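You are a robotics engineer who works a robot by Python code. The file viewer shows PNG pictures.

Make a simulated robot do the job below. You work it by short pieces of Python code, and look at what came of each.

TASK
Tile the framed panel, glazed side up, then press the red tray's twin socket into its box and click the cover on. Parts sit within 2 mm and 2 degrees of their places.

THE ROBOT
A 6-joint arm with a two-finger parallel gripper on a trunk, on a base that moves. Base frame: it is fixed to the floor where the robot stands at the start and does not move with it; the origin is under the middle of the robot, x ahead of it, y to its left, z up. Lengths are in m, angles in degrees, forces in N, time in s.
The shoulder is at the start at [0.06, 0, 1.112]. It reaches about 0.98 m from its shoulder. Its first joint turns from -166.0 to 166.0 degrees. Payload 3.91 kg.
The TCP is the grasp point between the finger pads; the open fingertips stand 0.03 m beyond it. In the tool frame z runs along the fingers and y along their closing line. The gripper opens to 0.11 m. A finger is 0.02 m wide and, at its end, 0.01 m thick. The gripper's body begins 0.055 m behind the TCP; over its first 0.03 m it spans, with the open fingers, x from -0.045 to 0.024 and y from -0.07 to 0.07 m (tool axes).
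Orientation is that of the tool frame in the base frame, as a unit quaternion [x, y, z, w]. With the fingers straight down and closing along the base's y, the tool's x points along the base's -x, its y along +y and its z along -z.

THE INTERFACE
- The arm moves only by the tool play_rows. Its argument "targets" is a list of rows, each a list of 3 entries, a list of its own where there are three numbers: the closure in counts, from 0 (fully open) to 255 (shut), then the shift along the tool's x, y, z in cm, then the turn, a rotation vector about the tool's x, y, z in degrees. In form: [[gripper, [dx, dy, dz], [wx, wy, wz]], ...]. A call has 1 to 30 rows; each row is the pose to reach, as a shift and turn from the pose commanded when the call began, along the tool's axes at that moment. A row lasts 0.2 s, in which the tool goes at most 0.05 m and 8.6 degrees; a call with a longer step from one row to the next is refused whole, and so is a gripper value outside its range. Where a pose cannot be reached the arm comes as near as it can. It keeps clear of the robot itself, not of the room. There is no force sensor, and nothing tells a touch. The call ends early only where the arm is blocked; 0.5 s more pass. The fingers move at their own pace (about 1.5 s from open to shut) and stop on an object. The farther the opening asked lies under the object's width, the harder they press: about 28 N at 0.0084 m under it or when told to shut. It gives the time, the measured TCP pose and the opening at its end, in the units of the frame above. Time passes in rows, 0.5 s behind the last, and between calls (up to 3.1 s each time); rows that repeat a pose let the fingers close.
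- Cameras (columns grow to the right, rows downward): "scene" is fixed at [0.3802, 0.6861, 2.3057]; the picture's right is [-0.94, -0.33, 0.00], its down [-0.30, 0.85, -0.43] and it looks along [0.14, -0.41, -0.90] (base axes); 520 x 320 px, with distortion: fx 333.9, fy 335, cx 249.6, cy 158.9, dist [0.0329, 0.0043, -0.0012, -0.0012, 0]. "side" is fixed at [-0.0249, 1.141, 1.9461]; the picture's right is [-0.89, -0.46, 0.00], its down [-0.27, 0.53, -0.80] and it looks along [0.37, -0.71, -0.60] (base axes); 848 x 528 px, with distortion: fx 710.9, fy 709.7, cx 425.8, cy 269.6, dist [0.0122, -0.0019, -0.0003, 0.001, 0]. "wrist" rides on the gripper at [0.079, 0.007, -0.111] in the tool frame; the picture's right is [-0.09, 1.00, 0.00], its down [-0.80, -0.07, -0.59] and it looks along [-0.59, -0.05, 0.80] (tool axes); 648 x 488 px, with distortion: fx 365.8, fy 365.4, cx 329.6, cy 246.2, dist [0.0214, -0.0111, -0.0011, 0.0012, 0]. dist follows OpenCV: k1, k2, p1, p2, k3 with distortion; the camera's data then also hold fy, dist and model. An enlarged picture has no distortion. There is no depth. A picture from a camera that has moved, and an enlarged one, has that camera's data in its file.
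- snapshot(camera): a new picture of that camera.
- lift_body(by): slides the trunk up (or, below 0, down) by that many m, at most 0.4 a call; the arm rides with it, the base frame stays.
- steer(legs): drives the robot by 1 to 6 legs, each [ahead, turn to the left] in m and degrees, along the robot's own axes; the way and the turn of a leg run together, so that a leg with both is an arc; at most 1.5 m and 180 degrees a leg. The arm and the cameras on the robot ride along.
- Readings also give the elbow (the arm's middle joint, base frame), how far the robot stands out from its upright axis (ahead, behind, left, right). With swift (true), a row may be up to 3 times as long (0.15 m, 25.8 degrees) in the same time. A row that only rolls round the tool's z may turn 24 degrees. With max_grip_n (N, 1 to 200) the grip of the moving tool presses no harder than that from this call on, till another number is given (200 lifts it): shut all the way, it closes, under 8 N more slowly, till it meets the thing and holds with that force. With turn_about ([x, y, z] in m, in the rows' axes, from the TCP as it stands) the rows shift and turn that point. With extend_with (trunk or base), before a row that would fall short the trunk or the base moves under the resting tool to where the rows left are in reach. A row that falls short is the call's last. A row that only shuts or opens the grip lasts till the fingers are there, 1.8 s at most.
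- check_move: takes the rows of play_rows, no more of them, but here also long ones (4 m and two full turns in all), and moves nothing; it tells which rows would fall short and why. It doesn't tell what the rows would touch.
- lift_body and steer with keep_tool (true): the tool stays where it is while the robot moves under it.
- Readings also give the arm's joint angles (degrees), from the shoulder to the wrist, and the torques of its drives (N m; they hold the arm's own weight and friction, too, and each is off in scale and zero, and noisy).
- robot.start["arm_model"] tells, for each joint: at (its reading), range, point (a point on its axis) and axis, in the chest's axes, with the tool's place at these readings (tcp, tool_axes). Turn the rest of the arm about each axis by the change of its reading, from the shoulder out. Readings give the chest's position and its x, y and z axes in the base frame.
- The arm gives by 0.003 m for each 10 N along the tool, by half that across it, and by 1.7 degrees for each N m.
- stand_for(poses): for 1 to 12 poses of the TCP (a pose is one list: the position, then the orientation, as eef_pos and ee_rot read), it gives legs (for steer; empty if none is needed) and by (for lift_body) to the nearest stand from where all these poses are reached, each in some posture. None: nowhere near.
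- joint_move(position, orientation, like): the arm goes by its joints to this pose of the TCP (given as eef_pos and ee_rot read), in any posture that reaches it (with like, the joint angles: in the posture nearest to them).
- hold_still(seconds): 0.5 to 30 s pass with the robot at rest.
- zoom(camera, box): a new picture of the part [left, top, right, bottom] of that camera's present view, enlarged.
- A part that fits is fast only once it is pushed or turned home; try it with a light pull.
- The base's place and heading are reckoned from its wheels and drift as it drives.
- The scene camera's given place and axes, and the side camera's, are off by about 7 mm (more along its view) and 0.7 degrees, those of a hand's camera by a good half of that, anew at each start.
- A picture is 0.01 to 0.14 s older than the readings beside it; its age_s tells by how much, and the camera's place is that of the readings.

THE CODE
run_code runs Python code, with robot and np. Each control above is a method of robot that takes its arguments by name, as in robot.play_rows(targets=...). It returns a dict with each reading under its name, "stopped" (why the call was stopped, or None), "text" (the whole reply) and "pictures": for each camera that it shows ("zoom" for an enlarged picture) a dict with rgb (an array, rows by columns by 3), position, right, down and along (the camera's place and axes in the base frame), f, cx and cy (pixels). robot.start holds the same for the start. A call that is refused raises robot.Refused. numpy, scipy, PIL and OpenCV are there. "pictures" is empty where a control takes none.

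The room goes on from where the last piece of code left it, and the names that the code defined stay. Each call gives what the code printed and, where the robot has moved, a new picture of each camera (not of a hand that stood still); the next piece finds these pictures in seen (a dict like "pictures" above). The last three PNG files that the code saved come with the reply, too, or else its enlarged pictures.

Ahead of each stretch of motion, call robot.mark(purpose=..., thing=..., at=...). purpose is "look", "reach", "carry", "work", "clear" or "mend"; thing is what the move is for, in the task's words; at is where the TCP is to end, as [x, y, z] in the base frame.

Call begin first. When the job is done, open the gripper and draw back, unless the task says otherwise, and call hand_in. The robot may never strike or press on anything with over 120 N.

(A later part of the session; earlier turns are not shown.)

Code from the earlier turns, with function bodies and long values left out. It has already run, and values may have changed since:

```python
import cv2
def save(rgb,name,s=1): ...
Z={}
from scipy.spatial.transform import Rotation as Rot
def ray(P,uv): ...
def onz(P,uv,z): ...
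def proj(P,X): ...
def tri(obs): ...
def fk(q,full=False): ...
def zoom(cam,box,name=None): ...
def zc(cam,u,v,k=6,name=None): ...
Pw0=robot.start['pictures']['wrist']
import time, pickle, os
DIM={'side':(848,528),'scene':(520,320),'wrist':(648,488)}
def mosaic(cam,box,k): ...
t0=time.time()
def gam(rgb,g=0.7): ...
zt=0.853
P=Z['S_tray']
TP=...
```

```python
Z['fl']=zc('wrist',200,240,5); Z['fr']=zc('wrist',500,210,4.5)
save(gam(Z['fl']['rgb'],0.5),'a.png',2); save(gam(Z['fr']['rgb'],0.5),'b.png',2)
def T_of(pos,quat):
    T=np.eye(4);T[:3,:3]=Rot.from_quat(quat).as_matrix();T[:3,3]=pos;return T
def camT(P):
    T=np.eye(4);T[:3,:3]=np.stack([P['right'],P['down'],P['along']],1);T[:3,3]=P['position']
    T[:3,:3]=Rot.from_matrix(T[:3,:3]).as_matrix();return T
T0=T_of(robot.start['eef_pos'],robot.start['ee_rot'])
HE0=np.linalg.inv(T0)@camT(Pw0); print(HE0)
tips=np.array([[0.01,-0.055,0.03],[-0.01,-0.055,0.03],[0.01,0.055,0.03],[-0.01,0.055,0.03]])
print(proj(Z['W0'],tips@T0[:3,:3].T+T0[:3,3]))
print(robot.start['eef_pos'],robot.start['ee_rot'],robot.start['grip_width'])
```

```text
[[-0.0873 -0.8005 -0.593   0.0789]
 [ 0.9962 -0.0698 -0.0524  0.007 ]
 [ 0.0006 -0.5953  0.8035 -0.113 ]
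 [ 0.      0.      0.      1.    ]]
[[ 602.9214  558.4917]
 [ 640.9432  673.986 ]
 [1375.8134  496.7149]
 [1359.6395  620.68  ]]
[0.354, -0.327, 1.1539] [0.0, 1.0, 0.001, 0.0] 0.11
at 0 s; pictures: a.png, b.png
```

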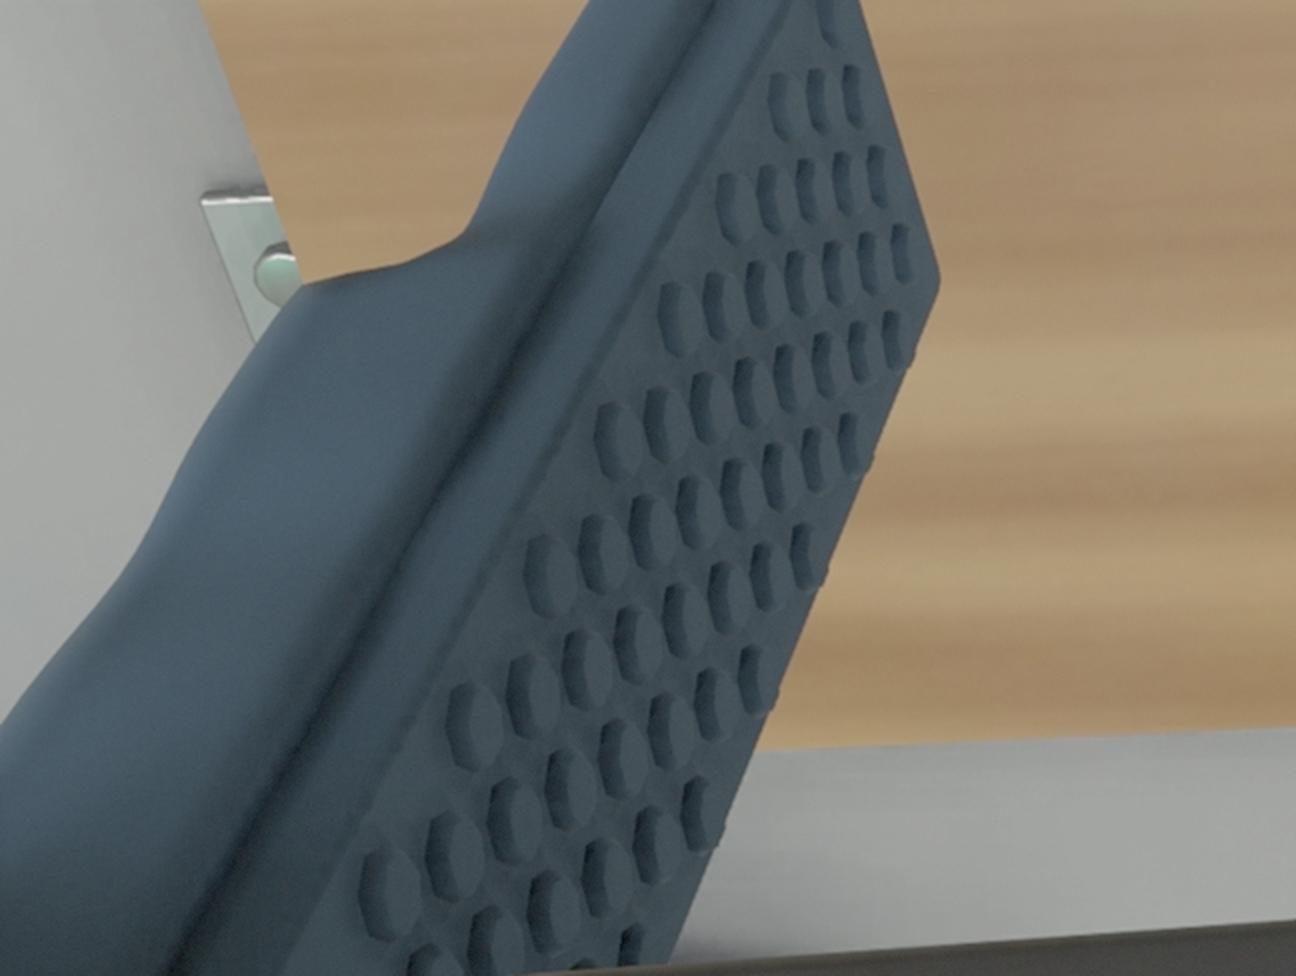

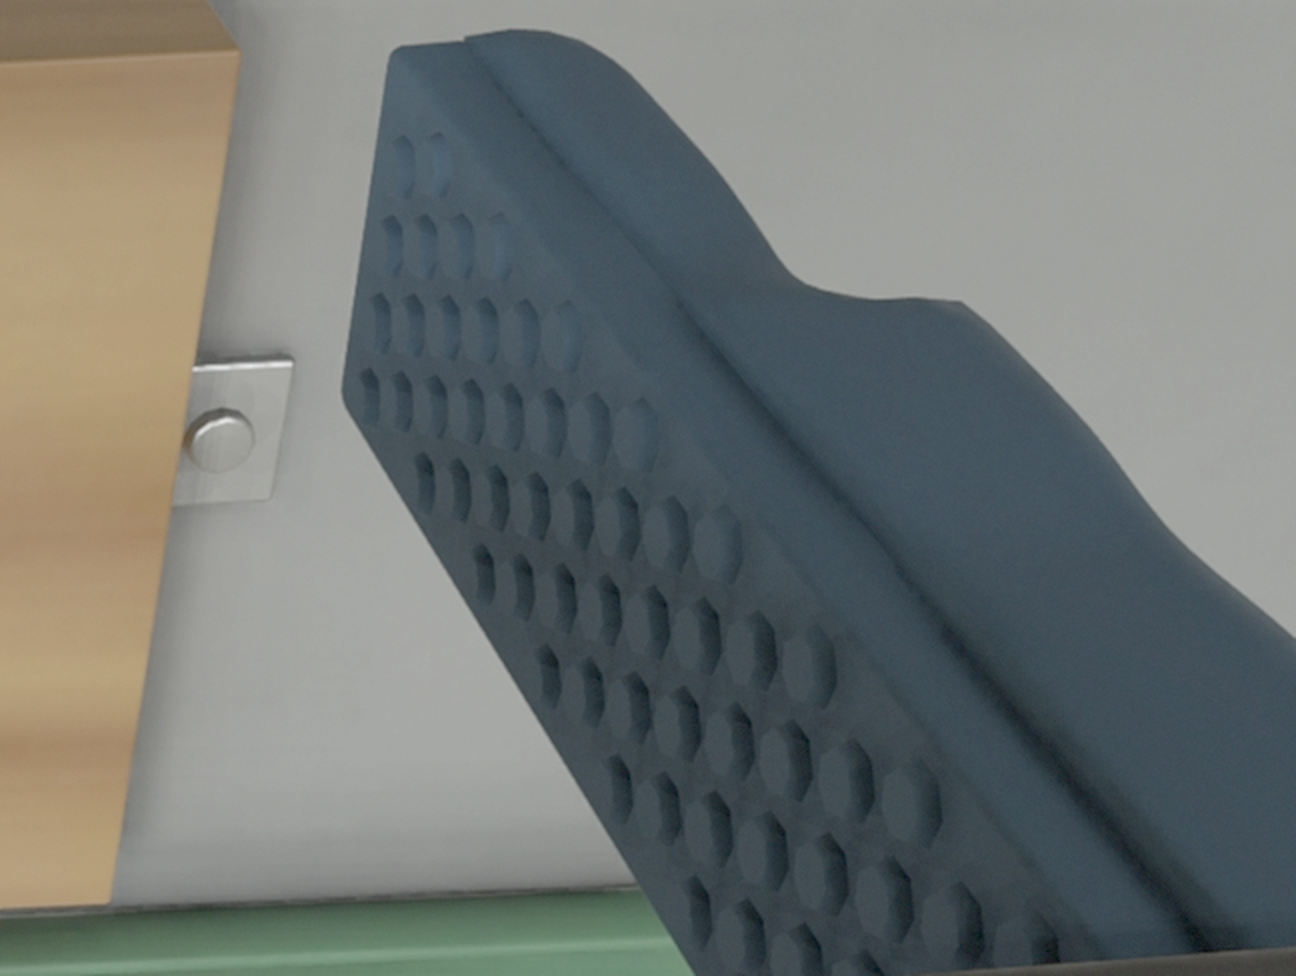

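```python
LOG=[]
def rec(r,tag):
    d={k:r[k] for k in r if k not in ('pictures','text')}; d['tag']=tag; LOG.append(d); return r
rec(robot.start,'start')
robot.mark(purpose='reach',thing='tiles in the green tray',at=[0.474,-0.327,1.154])
r=rec(robot.steer(legs=[[0.12,0]]),'steer1')
print(r['text'])
print(list(r['pictures'].keys()))
```

```text
t: 1.7
eef_pos: [0.4731, -0.3264, 1.1553]
ee_rot: [0.0, 1.0, 0.001, 0.0]
grip_width: 0.11
joint angles: [48.1, 8.3, 0.0, 110.0, 0.0, 61.7, -48.1]
joint torques: [0.4, -14.33, -1.46, -8.1, 0.21, -0.31, 0.07]
elbow: [0.2457, -0.0693, 1.5021]
trunk travel left (down, up): [-0.537, 0.073]
robot x, y, heading: [0.1192, 0.0005, 0.2]
stands out: [0.41, 0.26, 0.263, 0.397]
chest position: [0.1213, 0.0003, 1.1121]
chest axes: [[1.0, 0.0006, -0.0005], [-0.0006, 1.0, 0.0], [0.0005, 0.0, 1.0]]
[]
at 2 s; pictures: scene, wrist, side
```

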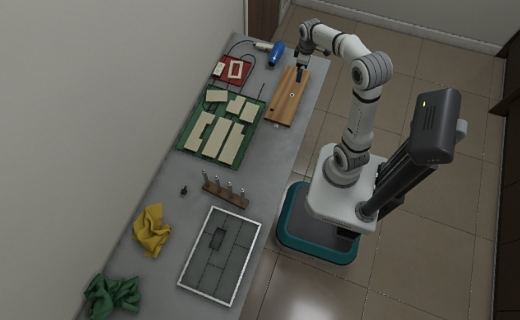

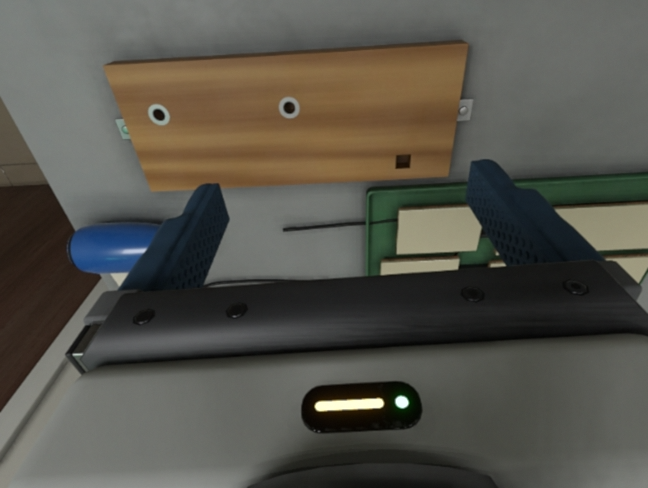

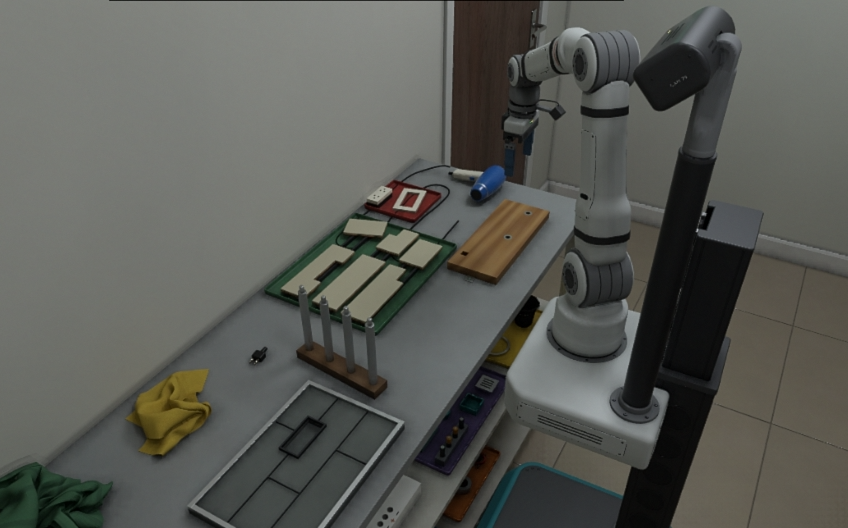

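```python
from scipy.interpolate import BSpline
def Ryaw(yaw,lean=0):
    # tool z down, tool x at azimuth yaw; lean about tool y (deg)
    c,s=np.cos(np.radians(yaw)),np.sin(np.radians(yaw))
    R=np.array([[c,s,0],[s,-c,0],[0,0,-1.]])
    return R@Rot.from_rotvec([0,np.radians(lean),0]).as_matrix()
def pose(p):
    T=np.eye(4);T[:3,:3]=Ryaw(p[3],p[4] if len(p)>4 else 0);T[:3,3]=p[:3];return T
def cnt(w): return int(np.clip(round((0.11-w)/0.11*255),0,255))
class St: pass
S=St(); S.p=np.array([0.4745,-0.3266,1.1555,180.,0.]); S.g=0
def rows_for(ps,gs):
    Ti=np.linalg.inv(pose(S.p)); out=[]
    for p,g in zip(ps,gs):
        D=Ti@pose(p)
        out.append([int(g),[round(float(v)*100,4) for v in D[:3,3]],[round(float(v),4) for v in Rot.from_matrix(D[:3,:3]).as_rotvec(degrees=True)]])
    return out
def path(ctrl,vmax=0.047,wmax=8.2,ramp=2.5,ramp_end=None,nmin=1):
    C=np.array([np.r_[c,np.zeros(5-len(c))] for c in [S.p]+list(ctrl)],float)
    k=min(3,len(C)-1); n=len(C)
    kn=np.r_[np.zeros(k),np.linspace(0,1,n-k+1),np.ones(k)]
    u=np.linspace(0,1,2000); X=BSpline(kn,C,k)(u)
    d=np.diff(X,axis=0); ds=np.maximum(np.linalg.norm(d[:,:3],axis=1)/vmax,np.linalg.norm(d[:,3:],axis=1)/wmax)+1e-9
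    s=np.r_[0,np.cumsum(ds)]; L=s[-1]
    re=ramp if ramp_end is None else ramp_end
    N=max(nmin,1)
    while True:
        t=np.arange(N)+0.5; v=np.minimum(1,np.minimum(t/ramp,(N-t)/re))
        if v.sum()>=L: break
        N+=1
    ss=np.cumsum(v)/v.sum()*L
    ps=np.stack([np.interp(ss,s,X[:,i]) for i in range(5)],1); ps[-1]=C[-1]
    return ps
def play(ps,g=None,tag='',**kw):
    ps=np.array([np.r_[c,np.zeros(5-len(c))] for c in ps],float)
    gs=[S.g]*len(ps) if g is None else ([g]*len(ps) if np.isscalar(g) else g)
    r=rec(robot.play_rows(targets=rows_for(ps,gs),**kw),tag)
    S.p=ps[-1].copy(); S.g=gs[-1]; S.r=r; LOG[-1]['cmd']=S.p.copy()
    D=np.linalg.inv(pose(S.p))@T_of(r['eef_pos'],r['ee_rot'])
    print(tag,'rows',len(ps),'t',r['t'],'stopped',r['stopped'],'cmd',S.p,'err mm',((np.array(r['eef_pos'])-S.p[:3])*1000).round(1),'rot(tool)',Rot.from_matrix(D[:3,:3]).as_rotvec(degrees=True).round(2),'w',r['grip_width'],'q',r['joint angles'],'chest',r['chest position'])
    return r
def check(ps):
    ps=np.array([np.r_[c,np.zeros(5-len(c))] for c in ps],float)
    return robot.check_move(targets=rows_for(ps,[S.g]*len(ps)))['text']
V={}
V['w0']=Z['W0']; V['w0']['read']=LOG[0]
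V['w1']=mosaic('wrist',[0,0,648,300],3); V['w1']['read']=LOG[-1]
print(V['w1']['position'],np.linalg.inv(T_of(r['eef_pos'],r['ee_rot']))@camT(V['w1']))
print(check([[0.695,-0.228,1.0,88],[0.695,-0.228,0.88,88],[0.89,-0.268,0.96,198],[0.89,-0.268,0.879,198],[0.89,-0.268,0.96,198],[0.6,0.24,1.11,140],[0.657,0.535,0.96,88],[0.657,0.535,0.879,88],[0.58,0.59,0.879,88],[0.58,0.59,0.96,88]]))
```

```text
[ 0.3955 -0.3192  1.267 ] [[-0.0878 -0.8016 -0.5914  0.0776]
 [ 0.9961 -0.0687 -0.0547  0.0074]
 [ 0.0032 -0.5939  0.8045 -0.1117]
 [ 0.      0.      0.      1.    ]]
every row is in reach
at 2 s; pictures: scene, wrist, side, 059_zoom.png, 060_zoom.png, 061_zoom.png
```

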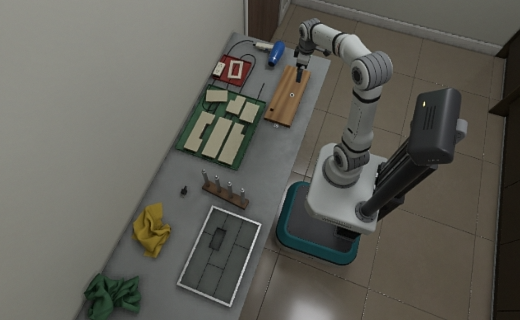

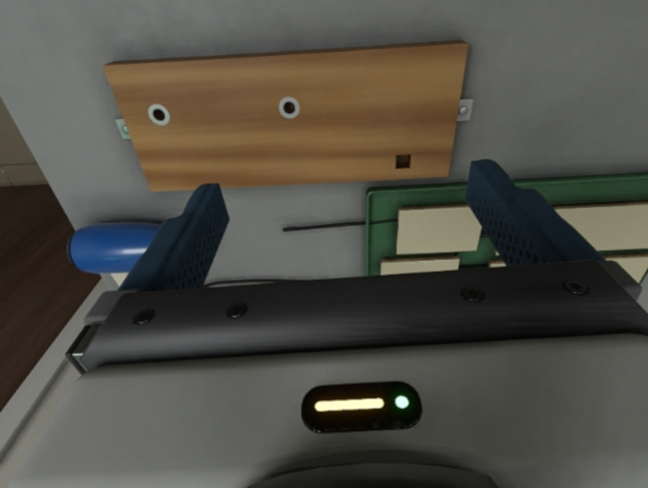

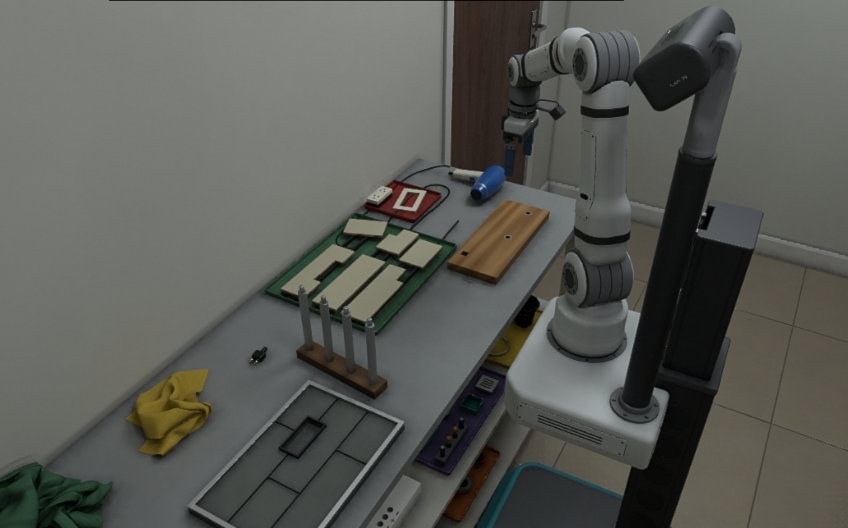

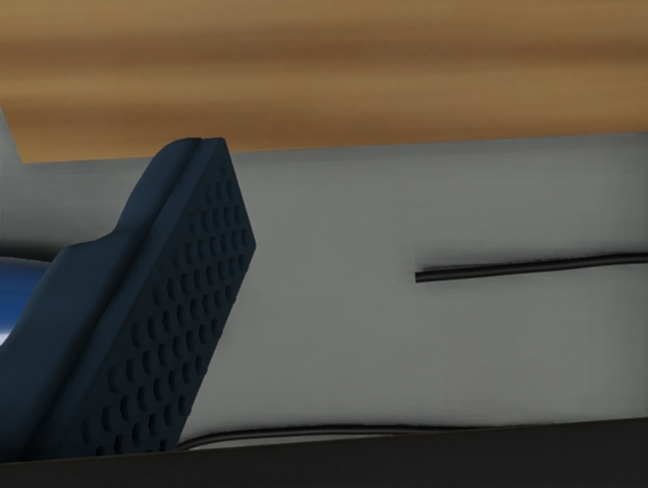

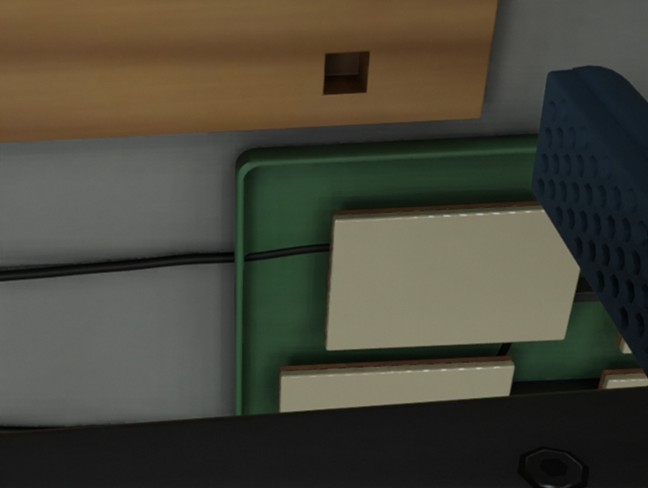

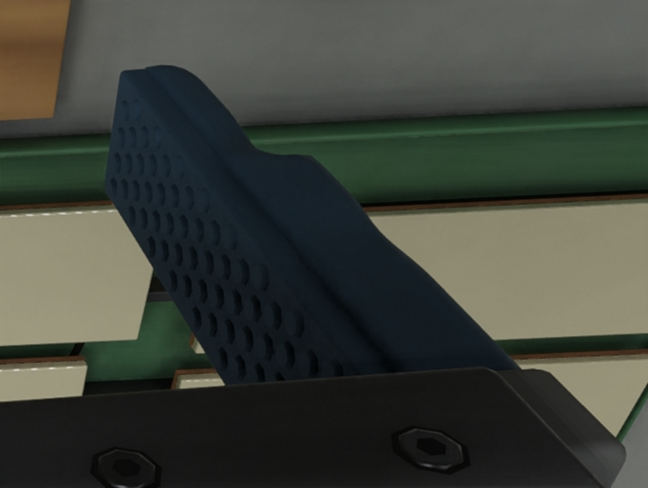

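```python
robot.mark(purpose='reach',thing='small plain tile',at=[0.695,-0.228,0.88])
ps=path([[0.62,-0.26,1.10,125],[0.695,-0.228,1.02,88],[0.695,-0.228,0.955,88]])
print(len(ps))
r=play(ps,g=cnt(0.076),tag='hoverC')
def grab(name,k=3,box=[0,0,648,300]):
    P=mosaic('wrist',box,k); P['read']=LOG[-1]; V[name]=P; return P
P=grab('C1'); save(gam(P['rgb'],0.7),'a.png')
print(np.linalg.inv(pose(S.p))@camT(P))
```

```text
14
hoverC rows 14 t 4.9 stopped None cmd [ 0.695 -0.228  0.955 88.     0.   ] err mm [-0.4  0.2 -2.2] rot(tool) [ 0.16 -0.   -0.06] w 0.076 q [24.0, 38.8, 0.0, 97.5, 0.0, 43.8, 68.0] chest [0.1209, 0.0002, 1.1121]
[[-0.0863 -0.8014 -0.5918  0.0783]
 [ 0.9963 -0.0678 -0.0534  0.0062]
 [ 0.0027 -0.5942  0.8043 -0.1117]
 [ 0.      0.      0.      1.    ]]
at 5 s; pictures: scene, wrist, side, a.png
```

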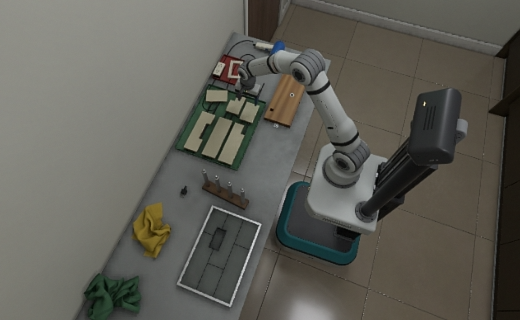

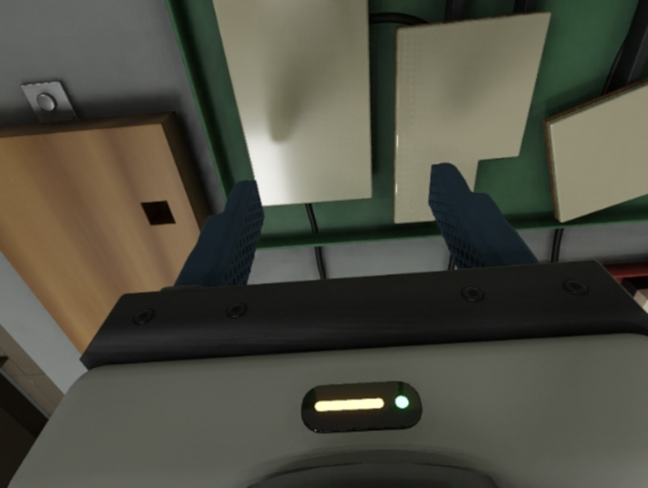

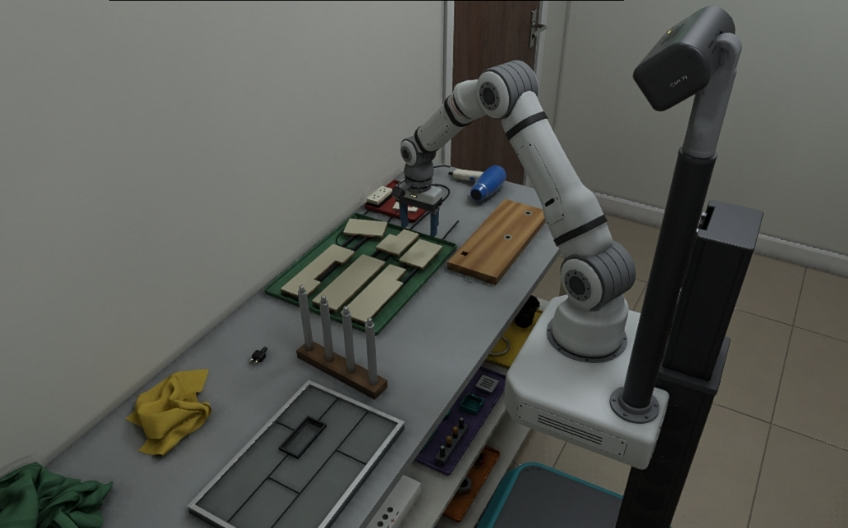

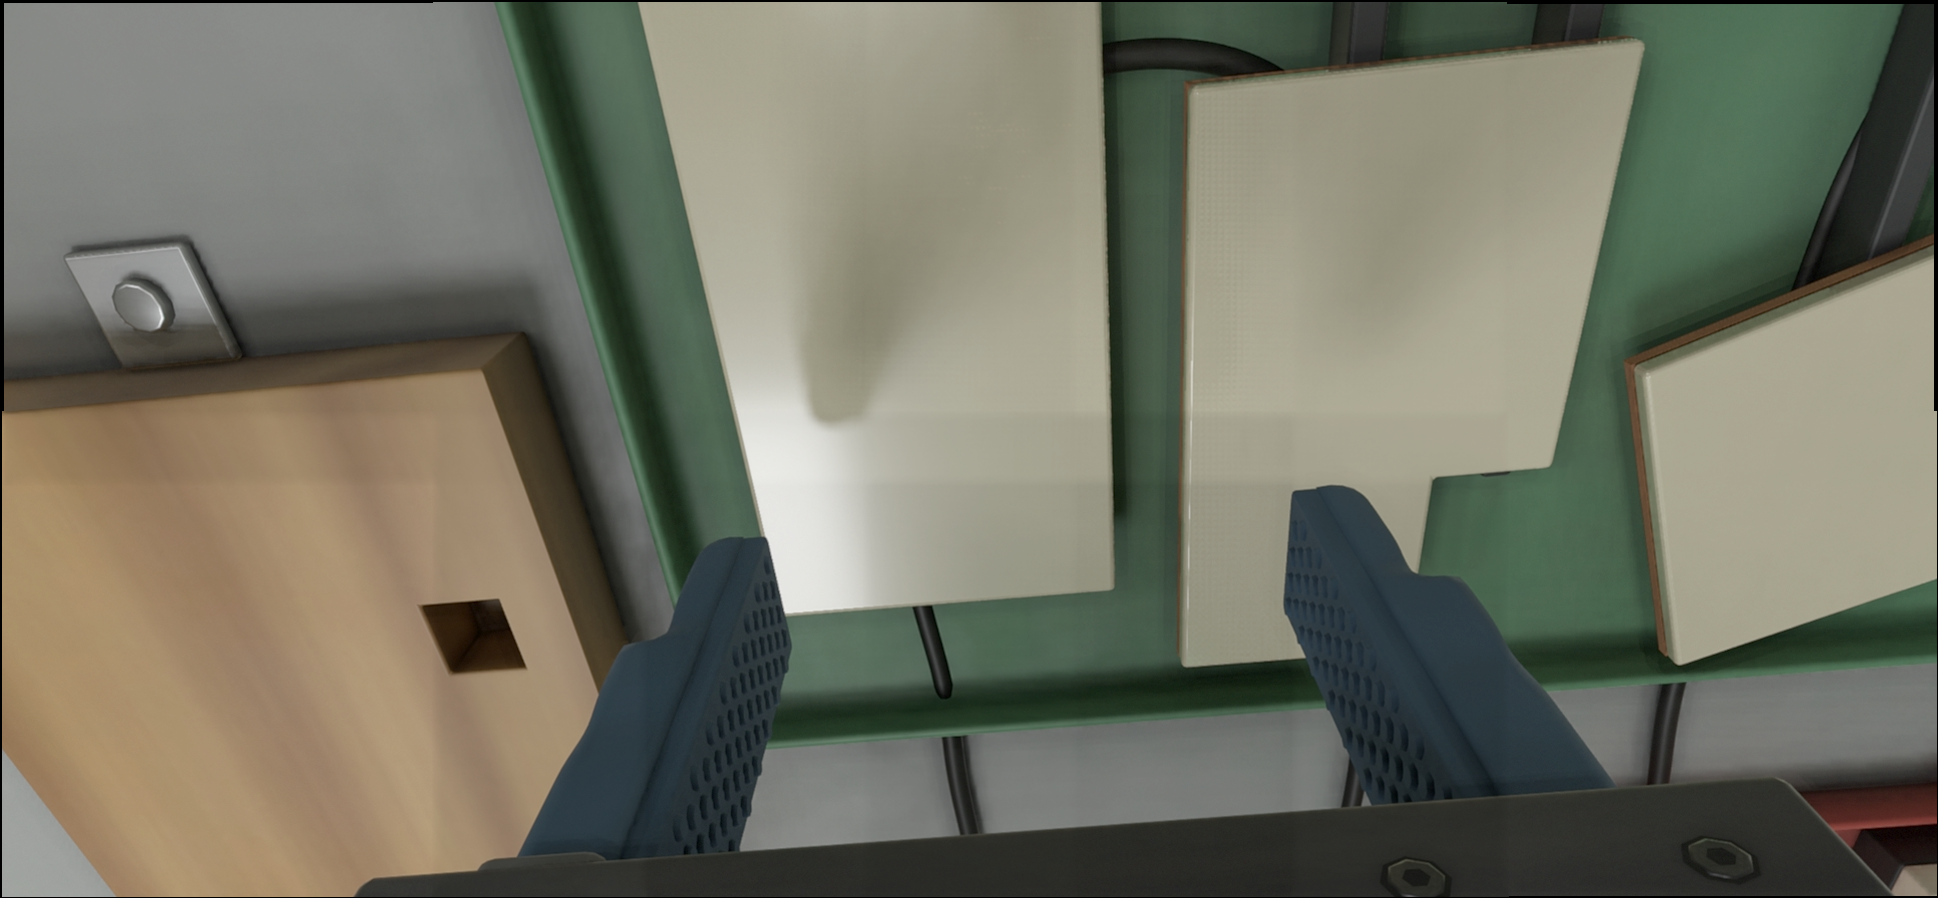

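```python
Z['t1']=zc('wrist',570,135,6); Z['t2']=zc('wrist',415,40,6)
save(gam(Z['t1']['rgb'],0.7),'a.png',1.5); save(gam(Z['t2']['rgb'],0.7),'b.png',1.5)
Z['S_C1']=mosaic('side',[360,185,470,273],6); save(gam(Z['S_C1']['rgb'],0.6),'c.png',1.5)
```

```text
at 5 s; pictures: a.png, b.png, c.png
```

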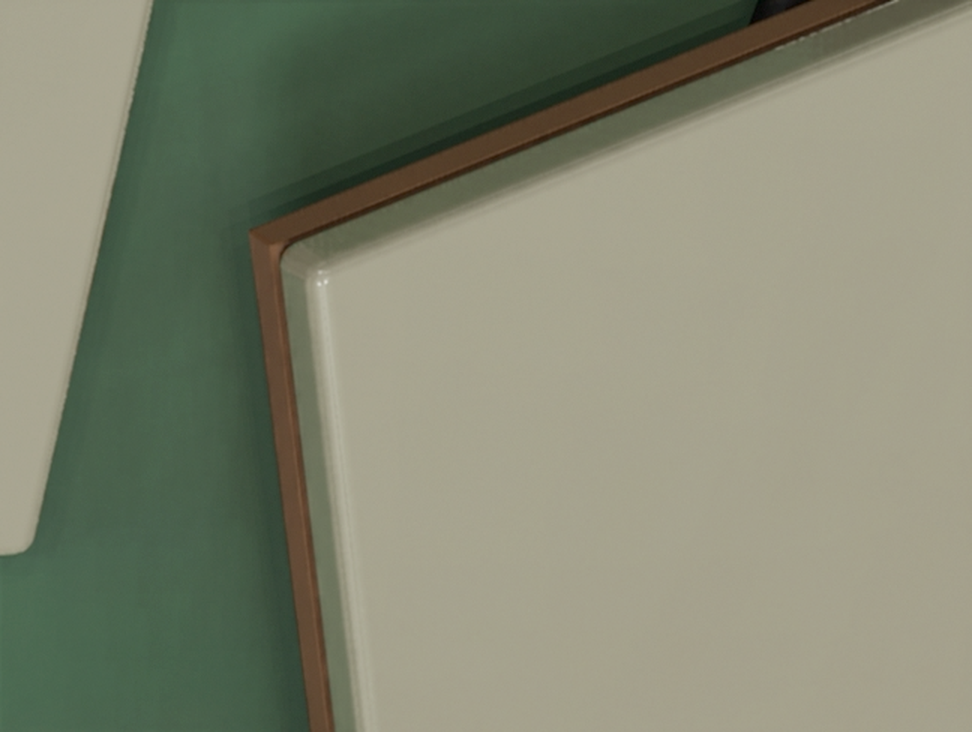

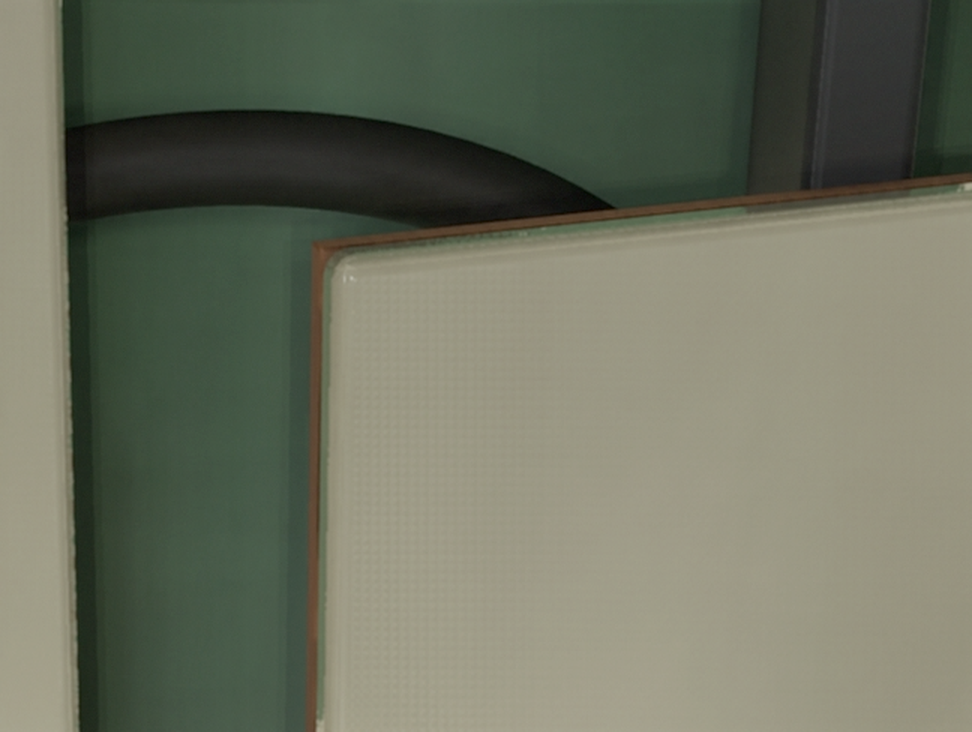

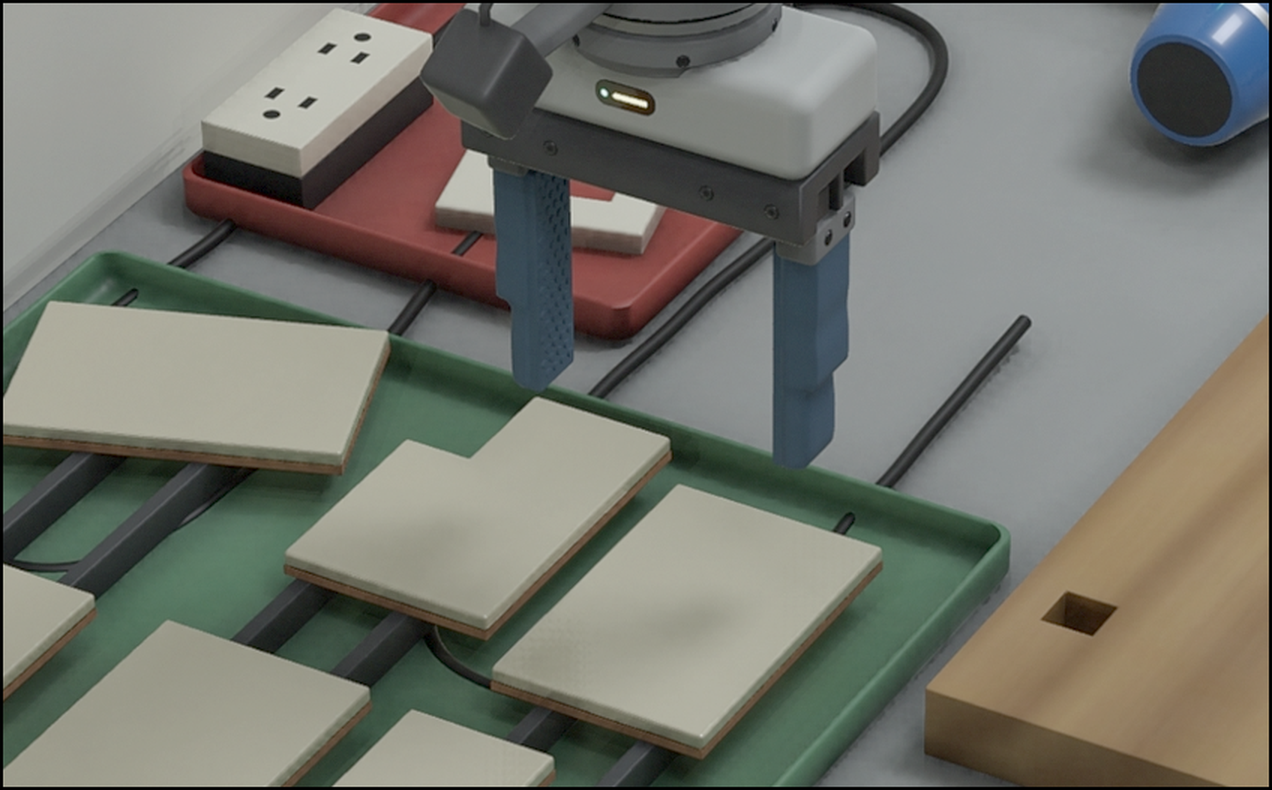

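```python
lib=r'''
import numpy as np, cv2
from scipy.spatial.transform import Rotation as Rot
from scipy.ndimage import map_coordinates, gaussian_filter1d
PAR={}; PRI={}; OBS={}; EXTRA={}; VIEW={}; OBJ={}
def par(n,v,s):
    v=np.atleast_1d(np.array(v,float)); PAR[n]=v.copy(); PRI[n]=(v.copy(),np.broadcast_to(np.array(s,float),v.shape).copy())
class Trk:
    def __init__(s): s.used=[]
    def __getitem__(s,k):
        if k not in s.used: s.used.append(k)
        return PAR[k]
def rv(w):
    return cv2.Rodrigues(np.radians(np.asarray(w,float)))[0]
def D6(v):  # mm, deg
    T=np.eye(4); T[:3,:3]=rv(v[3:6]); T[:3,3]=np.asarray(v[:3])*1e-3; return T
def Rz(a):
    c,s=np.cos(np.radians(a)),np.sin(np.radians(a)); T=np.eye(4); T[:2,:2]=[[c,-s],[s,c]]; return T
def P6(v):  # x,y,z mm, yaw, roll, pitch deg
    T=Rz(v[3]); T[:3,:3]=T[:3,:3]@rv([v[4],v[5],0]); T[:3,3]=np.asarray(v[:3])*1e-3; return T
def inv(T):
    I=np.eye(4); I[:3,:3]=T[:3,:3].T; I[:3,3]=-T[:3,:3].T@T[:3,3]; return I
STOP={}; NOM={}
def toolT(p,s): return STOP[s]@D6(p['tool_'+s])
def viewT(p,v):
    V=VIEW[v]
    if V['cam']=='wrist': return toolT(p,V['stop'])@NOM['wrist']@D6(p['wrist'])
    return NOM[V['cam']]@D6(p[V['cam']])
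def relT(p,v,o):
    V=VIEW[v]; O=OBJ[o]
    if O.get('hand'):
        if V['cam']=='wrist': return inv(NOM['wrist']@D6(p['wrist']))@O['pose'](p)
        return inv(viewT(p,v))@toolT(p,V['stop'])@O['pose'](p)
    return inv(viewT(p,v))@O['pose'](p)
# an edge: key -> (a,b (mm), rho, n(outward dir for rho), kind)
def pline(P,T,e):
    a=T[:3,:3]@e[0]*1e-3+T[:3,3]; b=T[:3,:3]@e[1]*1e-3+T[:3,3]
    m=np.array([a[1]*b[2]-a[2]*b[1],a[2]*b[0]-a[0]*b[2],a[0]*b[1]-a[1]*b[0]]); m/=np.sqrt(m@m)
    if m@(T[:3,:3]@e[3])<0: m=-m
    if e[2]:
        a=a+m*e[2]*1e-3; b=b+m*e[2]*1e-3
        m2=np.array([a[1]*b[2]-a[2]*b[1],a[2]*b[0]-a[0]*b[2],a[0]*b[1]-a[1]*b[0]]); m2/=np.sqrt(m2@m2)
        m=m2 if m2@m>0 else -m2
    return a,b,m/np.hypot(m[0],m[1])
def block(p,key):
    v,o=key; P=VIEW[v]; T=relT(p,v,o); E=OBJ[o]['edges'](p,v); out=[]
    for k,(pts,sg) in OBS[key].items():
        a,b,m=pline(P,T,E[k])
        out.append(((pts[:,0]-P['cx'])*m[0]+(pts[:,1]-P['cy'])*m[1]+P['f']*m[2])/sg)
    return np.concatenate(out) if out else np.zeros(0)
def chan(P,c):
    if 'ch' not in P: P['ch']={}
    if c not in P['ch']:
        f=P['rgb'].astype(np.float32)
        if c=='L': g=f.mean(2)
        elif c=='RG': g=(f[...,0]-f[...,1])*2
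        elif c=='RB': g=(f[...,0]-f[...,2])*2
        elif c=='nRB': g=(f[...,0]-f[...,2])/(f[...,0]+f[...,2]+20)*200
        elif c=='R': g=f[...,0]
        P['ch'][c]=g.astype(np.float16)
    return P['ch'][c].astype(np.float32)
def detect(v,o,win=10,keys=None,skip=(),thr=2.0,minlen=12,sg0=0.35,mask=None,near=None):
    P=VIEW[v]; T=relT(PAR,v,o); O=OBJ[o]; E=O['edges'](PAR,v); cam=inv(T)[:3,3]*1e3; res={}
    H,W=P['rgb'].shape[:2]; M=P.get('mask') if mask is None else mask
    if O.get('nomask') and mask is None: M=None
    CH={}
    for k,e in E.items():
        if keys is not None and k not in keys: continue
        if k in skip or not O['vis'](k,e,cam): continue
        a,b,m=pline(P,T,e); L=np.linalg.norm(e[1]-e[0]); tr=min(2.0/L,0.2)
        t=np.linspace(tr,1-tr,600)[:,None]; X=a+(b-a)*t; X=X[X[:,2]>0.02]
        if len(X)<2: continue
        uv=X[:,:2]/X[:,2:]*P['f']+[P['cx'],P['cy']]
        ok=(uv[:,0]>win+6)&(uv[:,0]<W-win-7)&(uv[:,1]>win+6)&(uv[:,1]<H-win-7); uv=uv[ok]
        if len(uv)<2: continue
        Lp=np.linalg.norm(uv[-1]-uv[0])
        if Lp<minlen: continue
        d=(uv[-1]-uv[0])/Lp; n=m[:2]; s=np.linspace(0,Lp,int(min(max(Lp/3,6),120))); C=uv[0]+s[:,None]*d
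        if M is not None:
            ok=np.ones(len(s),bool)
            for off in (-4,0,4):
                Q=(C+off*n).round().astype(int); ok&=~M[Q[:,1],Q[:,0]]
            s=s[ok];C=C[ok]
            if len(s)<5 or s[-1]-s[0]<minlen: continue
        c,pol=e[4]
        if c not in CH: CH[c]=chan(P,c)
        w=np.arange(-win-3,win+3.01,0.25); pr=0
        for dt in (-1,0,1):
            Q=C[:,None,:]+dt*d+w[None,:,None]*n; pr=pr+map_coordinates(CH[c],[Q[...,1],Q[...,0]],order=1,mode='nearest')/3
        g=gaussian_filter1d(pr,3,axis=1,order=1)*4
        g=np.abs(g) if pol==0 else g*pol
        g=g[:,12:-12]; w=w[12:-12]
        gg=g if near is None else g*np.exp(-0.5*(w/near)**2)
        i=np.clip(gg.argmax(1),1,len(w)-2); r=np.arange(len(i)); g0,g1,g2=g[r,i-1],g[r,i],g[r,i+1]
        off=w[i]+0.25*np.clip(0.5*(g0-g2)/np.minimum(g0-2*g1+g2,-1e-6),-1,1)
        ok=(g1>thr)&(i>1)&(i<len(w)-2)
        if ok.sum()<5: continue
        ss,oo=s[ok],off[ok]; best=None; rng=np.random.default_rng(0)
        for it in range(80):
            j,l=rng.choice(len(ss),2,replace=False)
            if abs(ss[j]-ss[l])<0.15*(ss[-1]-ss[0]): continue
            sl=(oo[j]-oo[l])/(ss[j]-ss[l])
            if abs(sl)>0.12: continue
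            inl=np.abs(oo-oo[j]-sl*(ss-ss[j]))<0.7
            if best is None or inl.sum()>best.sum(): best=inl
        if best is None or best.sum()<max(5,0.35*len(s)): continue
        co=np.polyfit(ss[best],oo[best],1); mu,sd=ss[best].mean(),ss[best].std()
        s2=np.array([mu-sd*1.4,mu+sd*1.4]); pts=uv[0]+s2[:,None]*d+np.polyval(co,s2)[:,None]*n
        res[k]=(pts,sg0*np.sqrt(1+40/max(sd*3.4,1)))
    return res
def solve(keys=None,free=None,it=6,verbose=True,extra=None):
    keys=list(OBS) if keys is None else keys
    B=[(k,(lambda p,k=k:block(p,k)),True) for k in keys if OBS[k]]+[(k,f,False) for k,f in EXTRA.items() if extra is None or k in extra]
    dep=[]
    for k,f,_ in B: t=Trk(); f(t); dep.append([n for n in t.used if free is None or n in free])
    names=sorted(set(sum(dep,[]))); idx={}; N=0
    for n in names: idx[n]=N; N+=len(PAR[n])
    for i_ in range(it):
        Hs=np.zeros((N,N)); gs=np.zeros(N); cost=0; nr=0
        for (k,f,rob),dp in zip(B,dep):
            if not dp: continue
            r=f(PAR); cols=[];J=[]
            for n in dp:
                for j in range(len(PAR[n])):
                    if PRI[n][1][j]<1e-5: continue
                    PAR[n][j]+=1e-4; J.append((f(PAR)-r)/1e-4); PAR[n][j]-=1e-4; cols.append(idx[n]+j)
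            if not cols: continue
            J=np.array(J).T; w=1/(1+(r/(2.5 if i_>1 else 8))**2) if rob else np.ones(len(r))
            Hs[np.ix_(cols,cols)]+=J.T@(J*w[:,None]); gs[cols]+=J.T@(w*r); cost+=(w*r*r).sum(); nr+=len(r)
        for n in names:
            m,s=PRI[n]; s=np.maximum(s,1e-5); ii=np.arange(idx[n],idx[n]+len(m)); Hs[ii,ii]+=1/s**2; gs[ii]+=(PAR[n]-m)/s**2
        dx=-np.linalg.solve(Hs,gs)
        for n in names: PAR[n]+=dx[idx[n]:idx[n]+len(PAR[n])]
        if i_>1 and np.abs(dx).max()<2e-3: break
    C=np.linalg.inv(Hs); solve.C=C; solve.idx=idx
    solve.sd={n:np.sqrt(np.diag(C))[idx[n]:idx[n]+len(PAR[n])] for n in names}
    if verbose: print('chi2/n %.2f n %d params %d'%(cost/max(nr,1),nr,N))
def show(*ns):
    for n in ns: print(n,PAR[n].round(2),'+-',solve.sd[n].round(2) if n in solve.sd else '')
def report(keys=None,lim=3):
    for key in (keys or OBS):
        if not OBS[key]: continue
        r=block(PAR,key).reshape(-1,2); ks=list(OBS[key])
        print(key,len(ks),'rms %.1f'%np.sqrt((r**2).mean()),{k:(r[i]*OBS[key][k][1]).round(1).tolist() for i,k in enumerate(ks) if np.abs(r[i]).max()>lim})
def overlay(v,objs,g=0.7,s=1,crop=None):
    P=VIEW[v]; im=(255*(P['rgb']/255.)**g).astype(np.uint8)
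    x0=y0=0
    if crop: x0,y0=crop[:2]; im=im[crop[1]:crop[3],crop[0]:crop[2]]
    im=np.ascontiguousarray(cv2.resize(im,None,fx=s,fy=s,interpolation=cv2.INTER_CUBIC))
    q=lambda u:(int(((u[0]-x0+.5)*s-.5)*16),int(((u[1]-y0+.5)*s-.5)*16))
    for o in objs:
        T=relT(PAR,v,o); cam=inv(T)[:3,3]*1e3
        for k,e in OBJ[o]['edges'](PAR,v).items():
            if not OBJ[o]['vis'](k,e,cam): continue
            a,b,m=pline(P,T,e); X=a+(b-a)*np.linspace(0,1,30)[:,None]; X=X[X[:,2]>0.03]
            if len(X)<2: continue
            uv=X[:,:2]/X[:,2:]*P['f']+[P['cx'],P['cy']]
            cv2.line(im,q(uv[0]),q(uv[-1]),(255,0,0),1,cv2.LINE_AA,4)
        for k,(pts,sg) in OBS.get((v,o),{}).items():
            for u in pts: cv2.circle(im,q(u),48,(0,255,255),1,cv2.LINE_AA,4)
    return im
A_=np.array
def poly(p,k):
    W,Ls,Ll=p['tdim'][:3]; w=W/2
    if k in 'AC': l=Ls/2; return [(-w,-l),(w,-l),(w,l),(-w,l)]
    if k=='E': l=Ll/2; return [(-w,-l),(w,-l),(w,l),(-w,l)]
    n=p['n'+k]
    if k=='B': l=Ls/2; return [(-w,-l),(w,-l),(w,l),(-w+n[0],l),(-w+n[0],l-n[1]),(-w,l-n[1])]
    l=Ll/2
    if k=='F': return [(-w+n[0],-l),(w,-l),(w,l),(-w,l),(-w,-l+n[1]),(-w+n[0],-l+n[1])]
    if k=='D': return [(-w,-l),(w,-l),(w,-l+n[1]),(w-n[0],-l+n[1]),(w-n[0],l-n[2]),(w,l-n[2]),(w,l),(-w,l)]
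def tile_edges(k):
    def f(p,v):
        Q=poly(p,k); t,rho=p['tdim'][3:5]; E={}
        for i in range(len(Q)):
            a,b=A_(Q[i]),A_(Q[(i+1)%len(Q)]); d=(b-a)/np.hypot(*(b-a)); n=A_([d[1],-d[0]])
            E['t%d'%i]=(A_([*(a-n*rho),-rho]),A_([*(b-n*rho),-rho]),rho,A_([n[0],n[1],1.]),('R',-1),n)
            E['b%d'%i]=(A_([*a,-t]),A_([*b,-t]),0,A_([n[0],n[1],-1.]),('RG',-1),n)
        return E
    return f
def tile_vis(k,e,cam):
    r=(cam-e[0]); s=r[:2]@e[5]/abs(r[2])
    return s<-0.005 if k[0]=='t' else s>0.10
def finger_edges(p,v):
    w=VIEW[v]['w']*1e3/2+p['fing'][0]+(p[VIEW[v]['wp']][0] if 'wp' in VIEW[v] else 0); h=p['fing'][1]; h2=p['fing'][2]; E={}
    for s,n in ((-1,'l'),(1,'r')):
        E[n+'tip']=(A_([-h+0.5,s*w,30]),A_([h-0.5,s*w,30]),0,A_([0,-s,0.]),('nRB',1))
        E[n+'far']=(A_([-h,s*w,29]),A_([-h2,s*w,-3]),0,A_([0,-s,0.]),('nRB',1))
        E[n+'end']=(A_([h,s*(w+0.3),30]),A_([h,s*(w+3),30]),0,A_([1,0,1.]),('nRB',1))
    return E
'''
open('lib.py','w').write(lib); exec(lib)
NOM['side']=camT(Z['S_tray']); NOM['scene']=camT(Z['C_tray'])
HE=np.eye(4); HE[:3,:3]=Rot.from_matrix(np.array([[-0.087,-0.8012,-0.592],[0.9962,-0.0688,-0.0533],[0.002,-0.5945,0.8041]])).as_matrix(); HE[:3,3]=[0.079,0.007,-0.111]; NOM['wrist']=HE
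par('side',np.zeros(6),[7,7,12,.7,.7,.7]); par('scene',np.zeros(6),[7,7,12,.7,.7,.7]); par('wrist',np.zeros(6),[4,4,5,.5,.5,.5])
par('tdim',[70,110,224,8,1.0],[1,1,1,1,.3]); par('nB',[22,39],2); par('nF',[22,52],2); par('nD',[22,71,57.5],2); par('fing',[0.3,9.3,9.5],[.6,1,1])
par('ztray',[853],10)
def stop(name,p=None,s=(.7,.7,.7,.12,.12,.12)):
    STOP[name]=pose(S.p if p is None else p); par('tool_'+name,np.zeros(6),s)
def addview(name,P,st=None,w=None):
    P=dict(P); P['stop']=st; P['w']=w; VIEW[name]=P; return P
stop('w0',[0.3541,-0.327,1.1555,180,0],(3,3,.7,.15,.15,.3)); stop('w1',[0.4745,-0.3266,1.1555,180,0]); stop('C1')
addview('w0',V['w0'],'w0',0.11); addview('w1',V['w1'],'w1',0.11); addview('C1',V['C1'],'C1',0.11*(1-79/255))
for k in ['S_tray','C_tray','S_panel','C_panel']: addview(k,Z[k])
OBJ['fing']=dict(hand=True,nomask=True,pose=lambda p:np.eye(4),edges=finger_edges,vis=lambda k,e,c:True)
T0_={'A':(890.6,-268.5,-72),'B':(779.5,-252.5,178.2),'C':(695,-228.2,-1.8),'D':(894,-41.7,178.2),'E':(798,-38.7,-1.9),'F':(711.5,-33,-2.1)}
def mk_tray(k):
    par('p'+k,T0_[k],[20,20,5])
    OBJ[k]=dict(pose=lambda p:P6([p['p'+k][0],p['p'+k][1],p['ztray'][0],p['p'+k][2],0,0]),edges=tile_edges(k),vis=tile_vis)
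for k in 'ABCDEF': mk_tray(k)
# seed by hand-picked points
def seedpts(name,v,o,pairs,sg=2):
    def f(p):
        T=relT(p,v,o); P=VIEW[v]; out=[]
        for X,uv in pairs:
            X=X(p) if callable(X) else X
            c=T[:3,:3]@np.array(X,float)*1e-3+T[:3,3]; out+=list((c[:2]/c[2]*P['f']+[P['cx'],P['cy']]-uv)/sg)
        return np.array(out)
    EXTRA[name]=f
seedpts('s1','w0','fing',[((9.3,-55.3,30),(654,548)),((-9.3,-55.3,30),(688,655)),((9.3,55.3,30),(1412,483)),((-9.3,55.3,30),(1396,597))])
seedpts('s2','C1','B',[((-35,-55,0),(1643,41)),((35,-55,0),(1190,87)),((35,55,0),(1184,667))],3)
seedpts('s3','C1','C',[((35,-55,0),(1114,589))],3)
seedpts('s4','C1','A',[((-35,-55,0),(1641,369)),((35,-55,0),(1675,664))],3)
seedpts('s5','S_tray','A',[((35,55,0),(538,321)),((35,-55,0),(763,341)),((-35,-55,0),(732,424))])
seedpts('s6','S_tray','C',[((35,-55,0),(955,444)),((-35,-55,0),(1091,486)),((-35,55,0),(971,611))])
seedpts('s7','S_tray','E',[((35,-112,0),(615,534)),((-35,112,0),(456,865))])
seedpts('s8','C_tray','A',[((35,55,0),(220.5,269)),((35,-55,0),(345,271))])
seedpts('s9','C_tray','C',[((35,-55,0),(461.5,339.5)),((-35,-55,0),(536.5,364))])
seedpts('s10','C_tray','E',[((35,-112,0),(297,429)),((-35,112,0),(269.5,675))])
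seedpts('s11','S_tray','B',[((35,55,0),(950,412)),((35,-55,0),(827,530))])
seedpts('s12','S_tray','D',[((-35,112,0),(437,474)),((-35,-112,0),(126,741))])
seedpts('s13','S_tray','F',[((35,-112,0),(778,594)),((-35,112,0),(634,937))])
solve(); show('wrist','side','scene','ztray','pA','pB','pC')
save(overlay('C1',['A','B','C','fing']),'a.png'); save(overlay('S_tray','ABCDEF'),'b.png'); save(overlay('w1',['B','C','F','E','fing']),'c.png')
```

```text
chi2/n 0.16 n 60 params 43
wrist [-4.89  4.42 -5.34 -0.01 -0.45  0.32] +- [1.27 1.13 0.47 0.39 0.38 0.16]
side [  1.41   5.99 -20.61   0.12   0.13   0.02] +- [6.08 5.4  6.51 0.17 0.18 0.27]
scene [  0.7    3.79 -13.81  -0.24   0.5    0.18] +- [6.44 6.39 7.73 0.22 0.23 0.34]
ztray [870.03] +- [1.35]
pA [ 872.26 -247.35  -72.48] +- [1.07 1.28 0.48]
pB [ 761.4  -230.98  177.89] +- [0.87 0.93 0.34]
pC [ 677.53 -207.11   -2.05] +- [1.   1.16 0.5 ]
at 5 s; pictures: a.png, b.png, c.png
```

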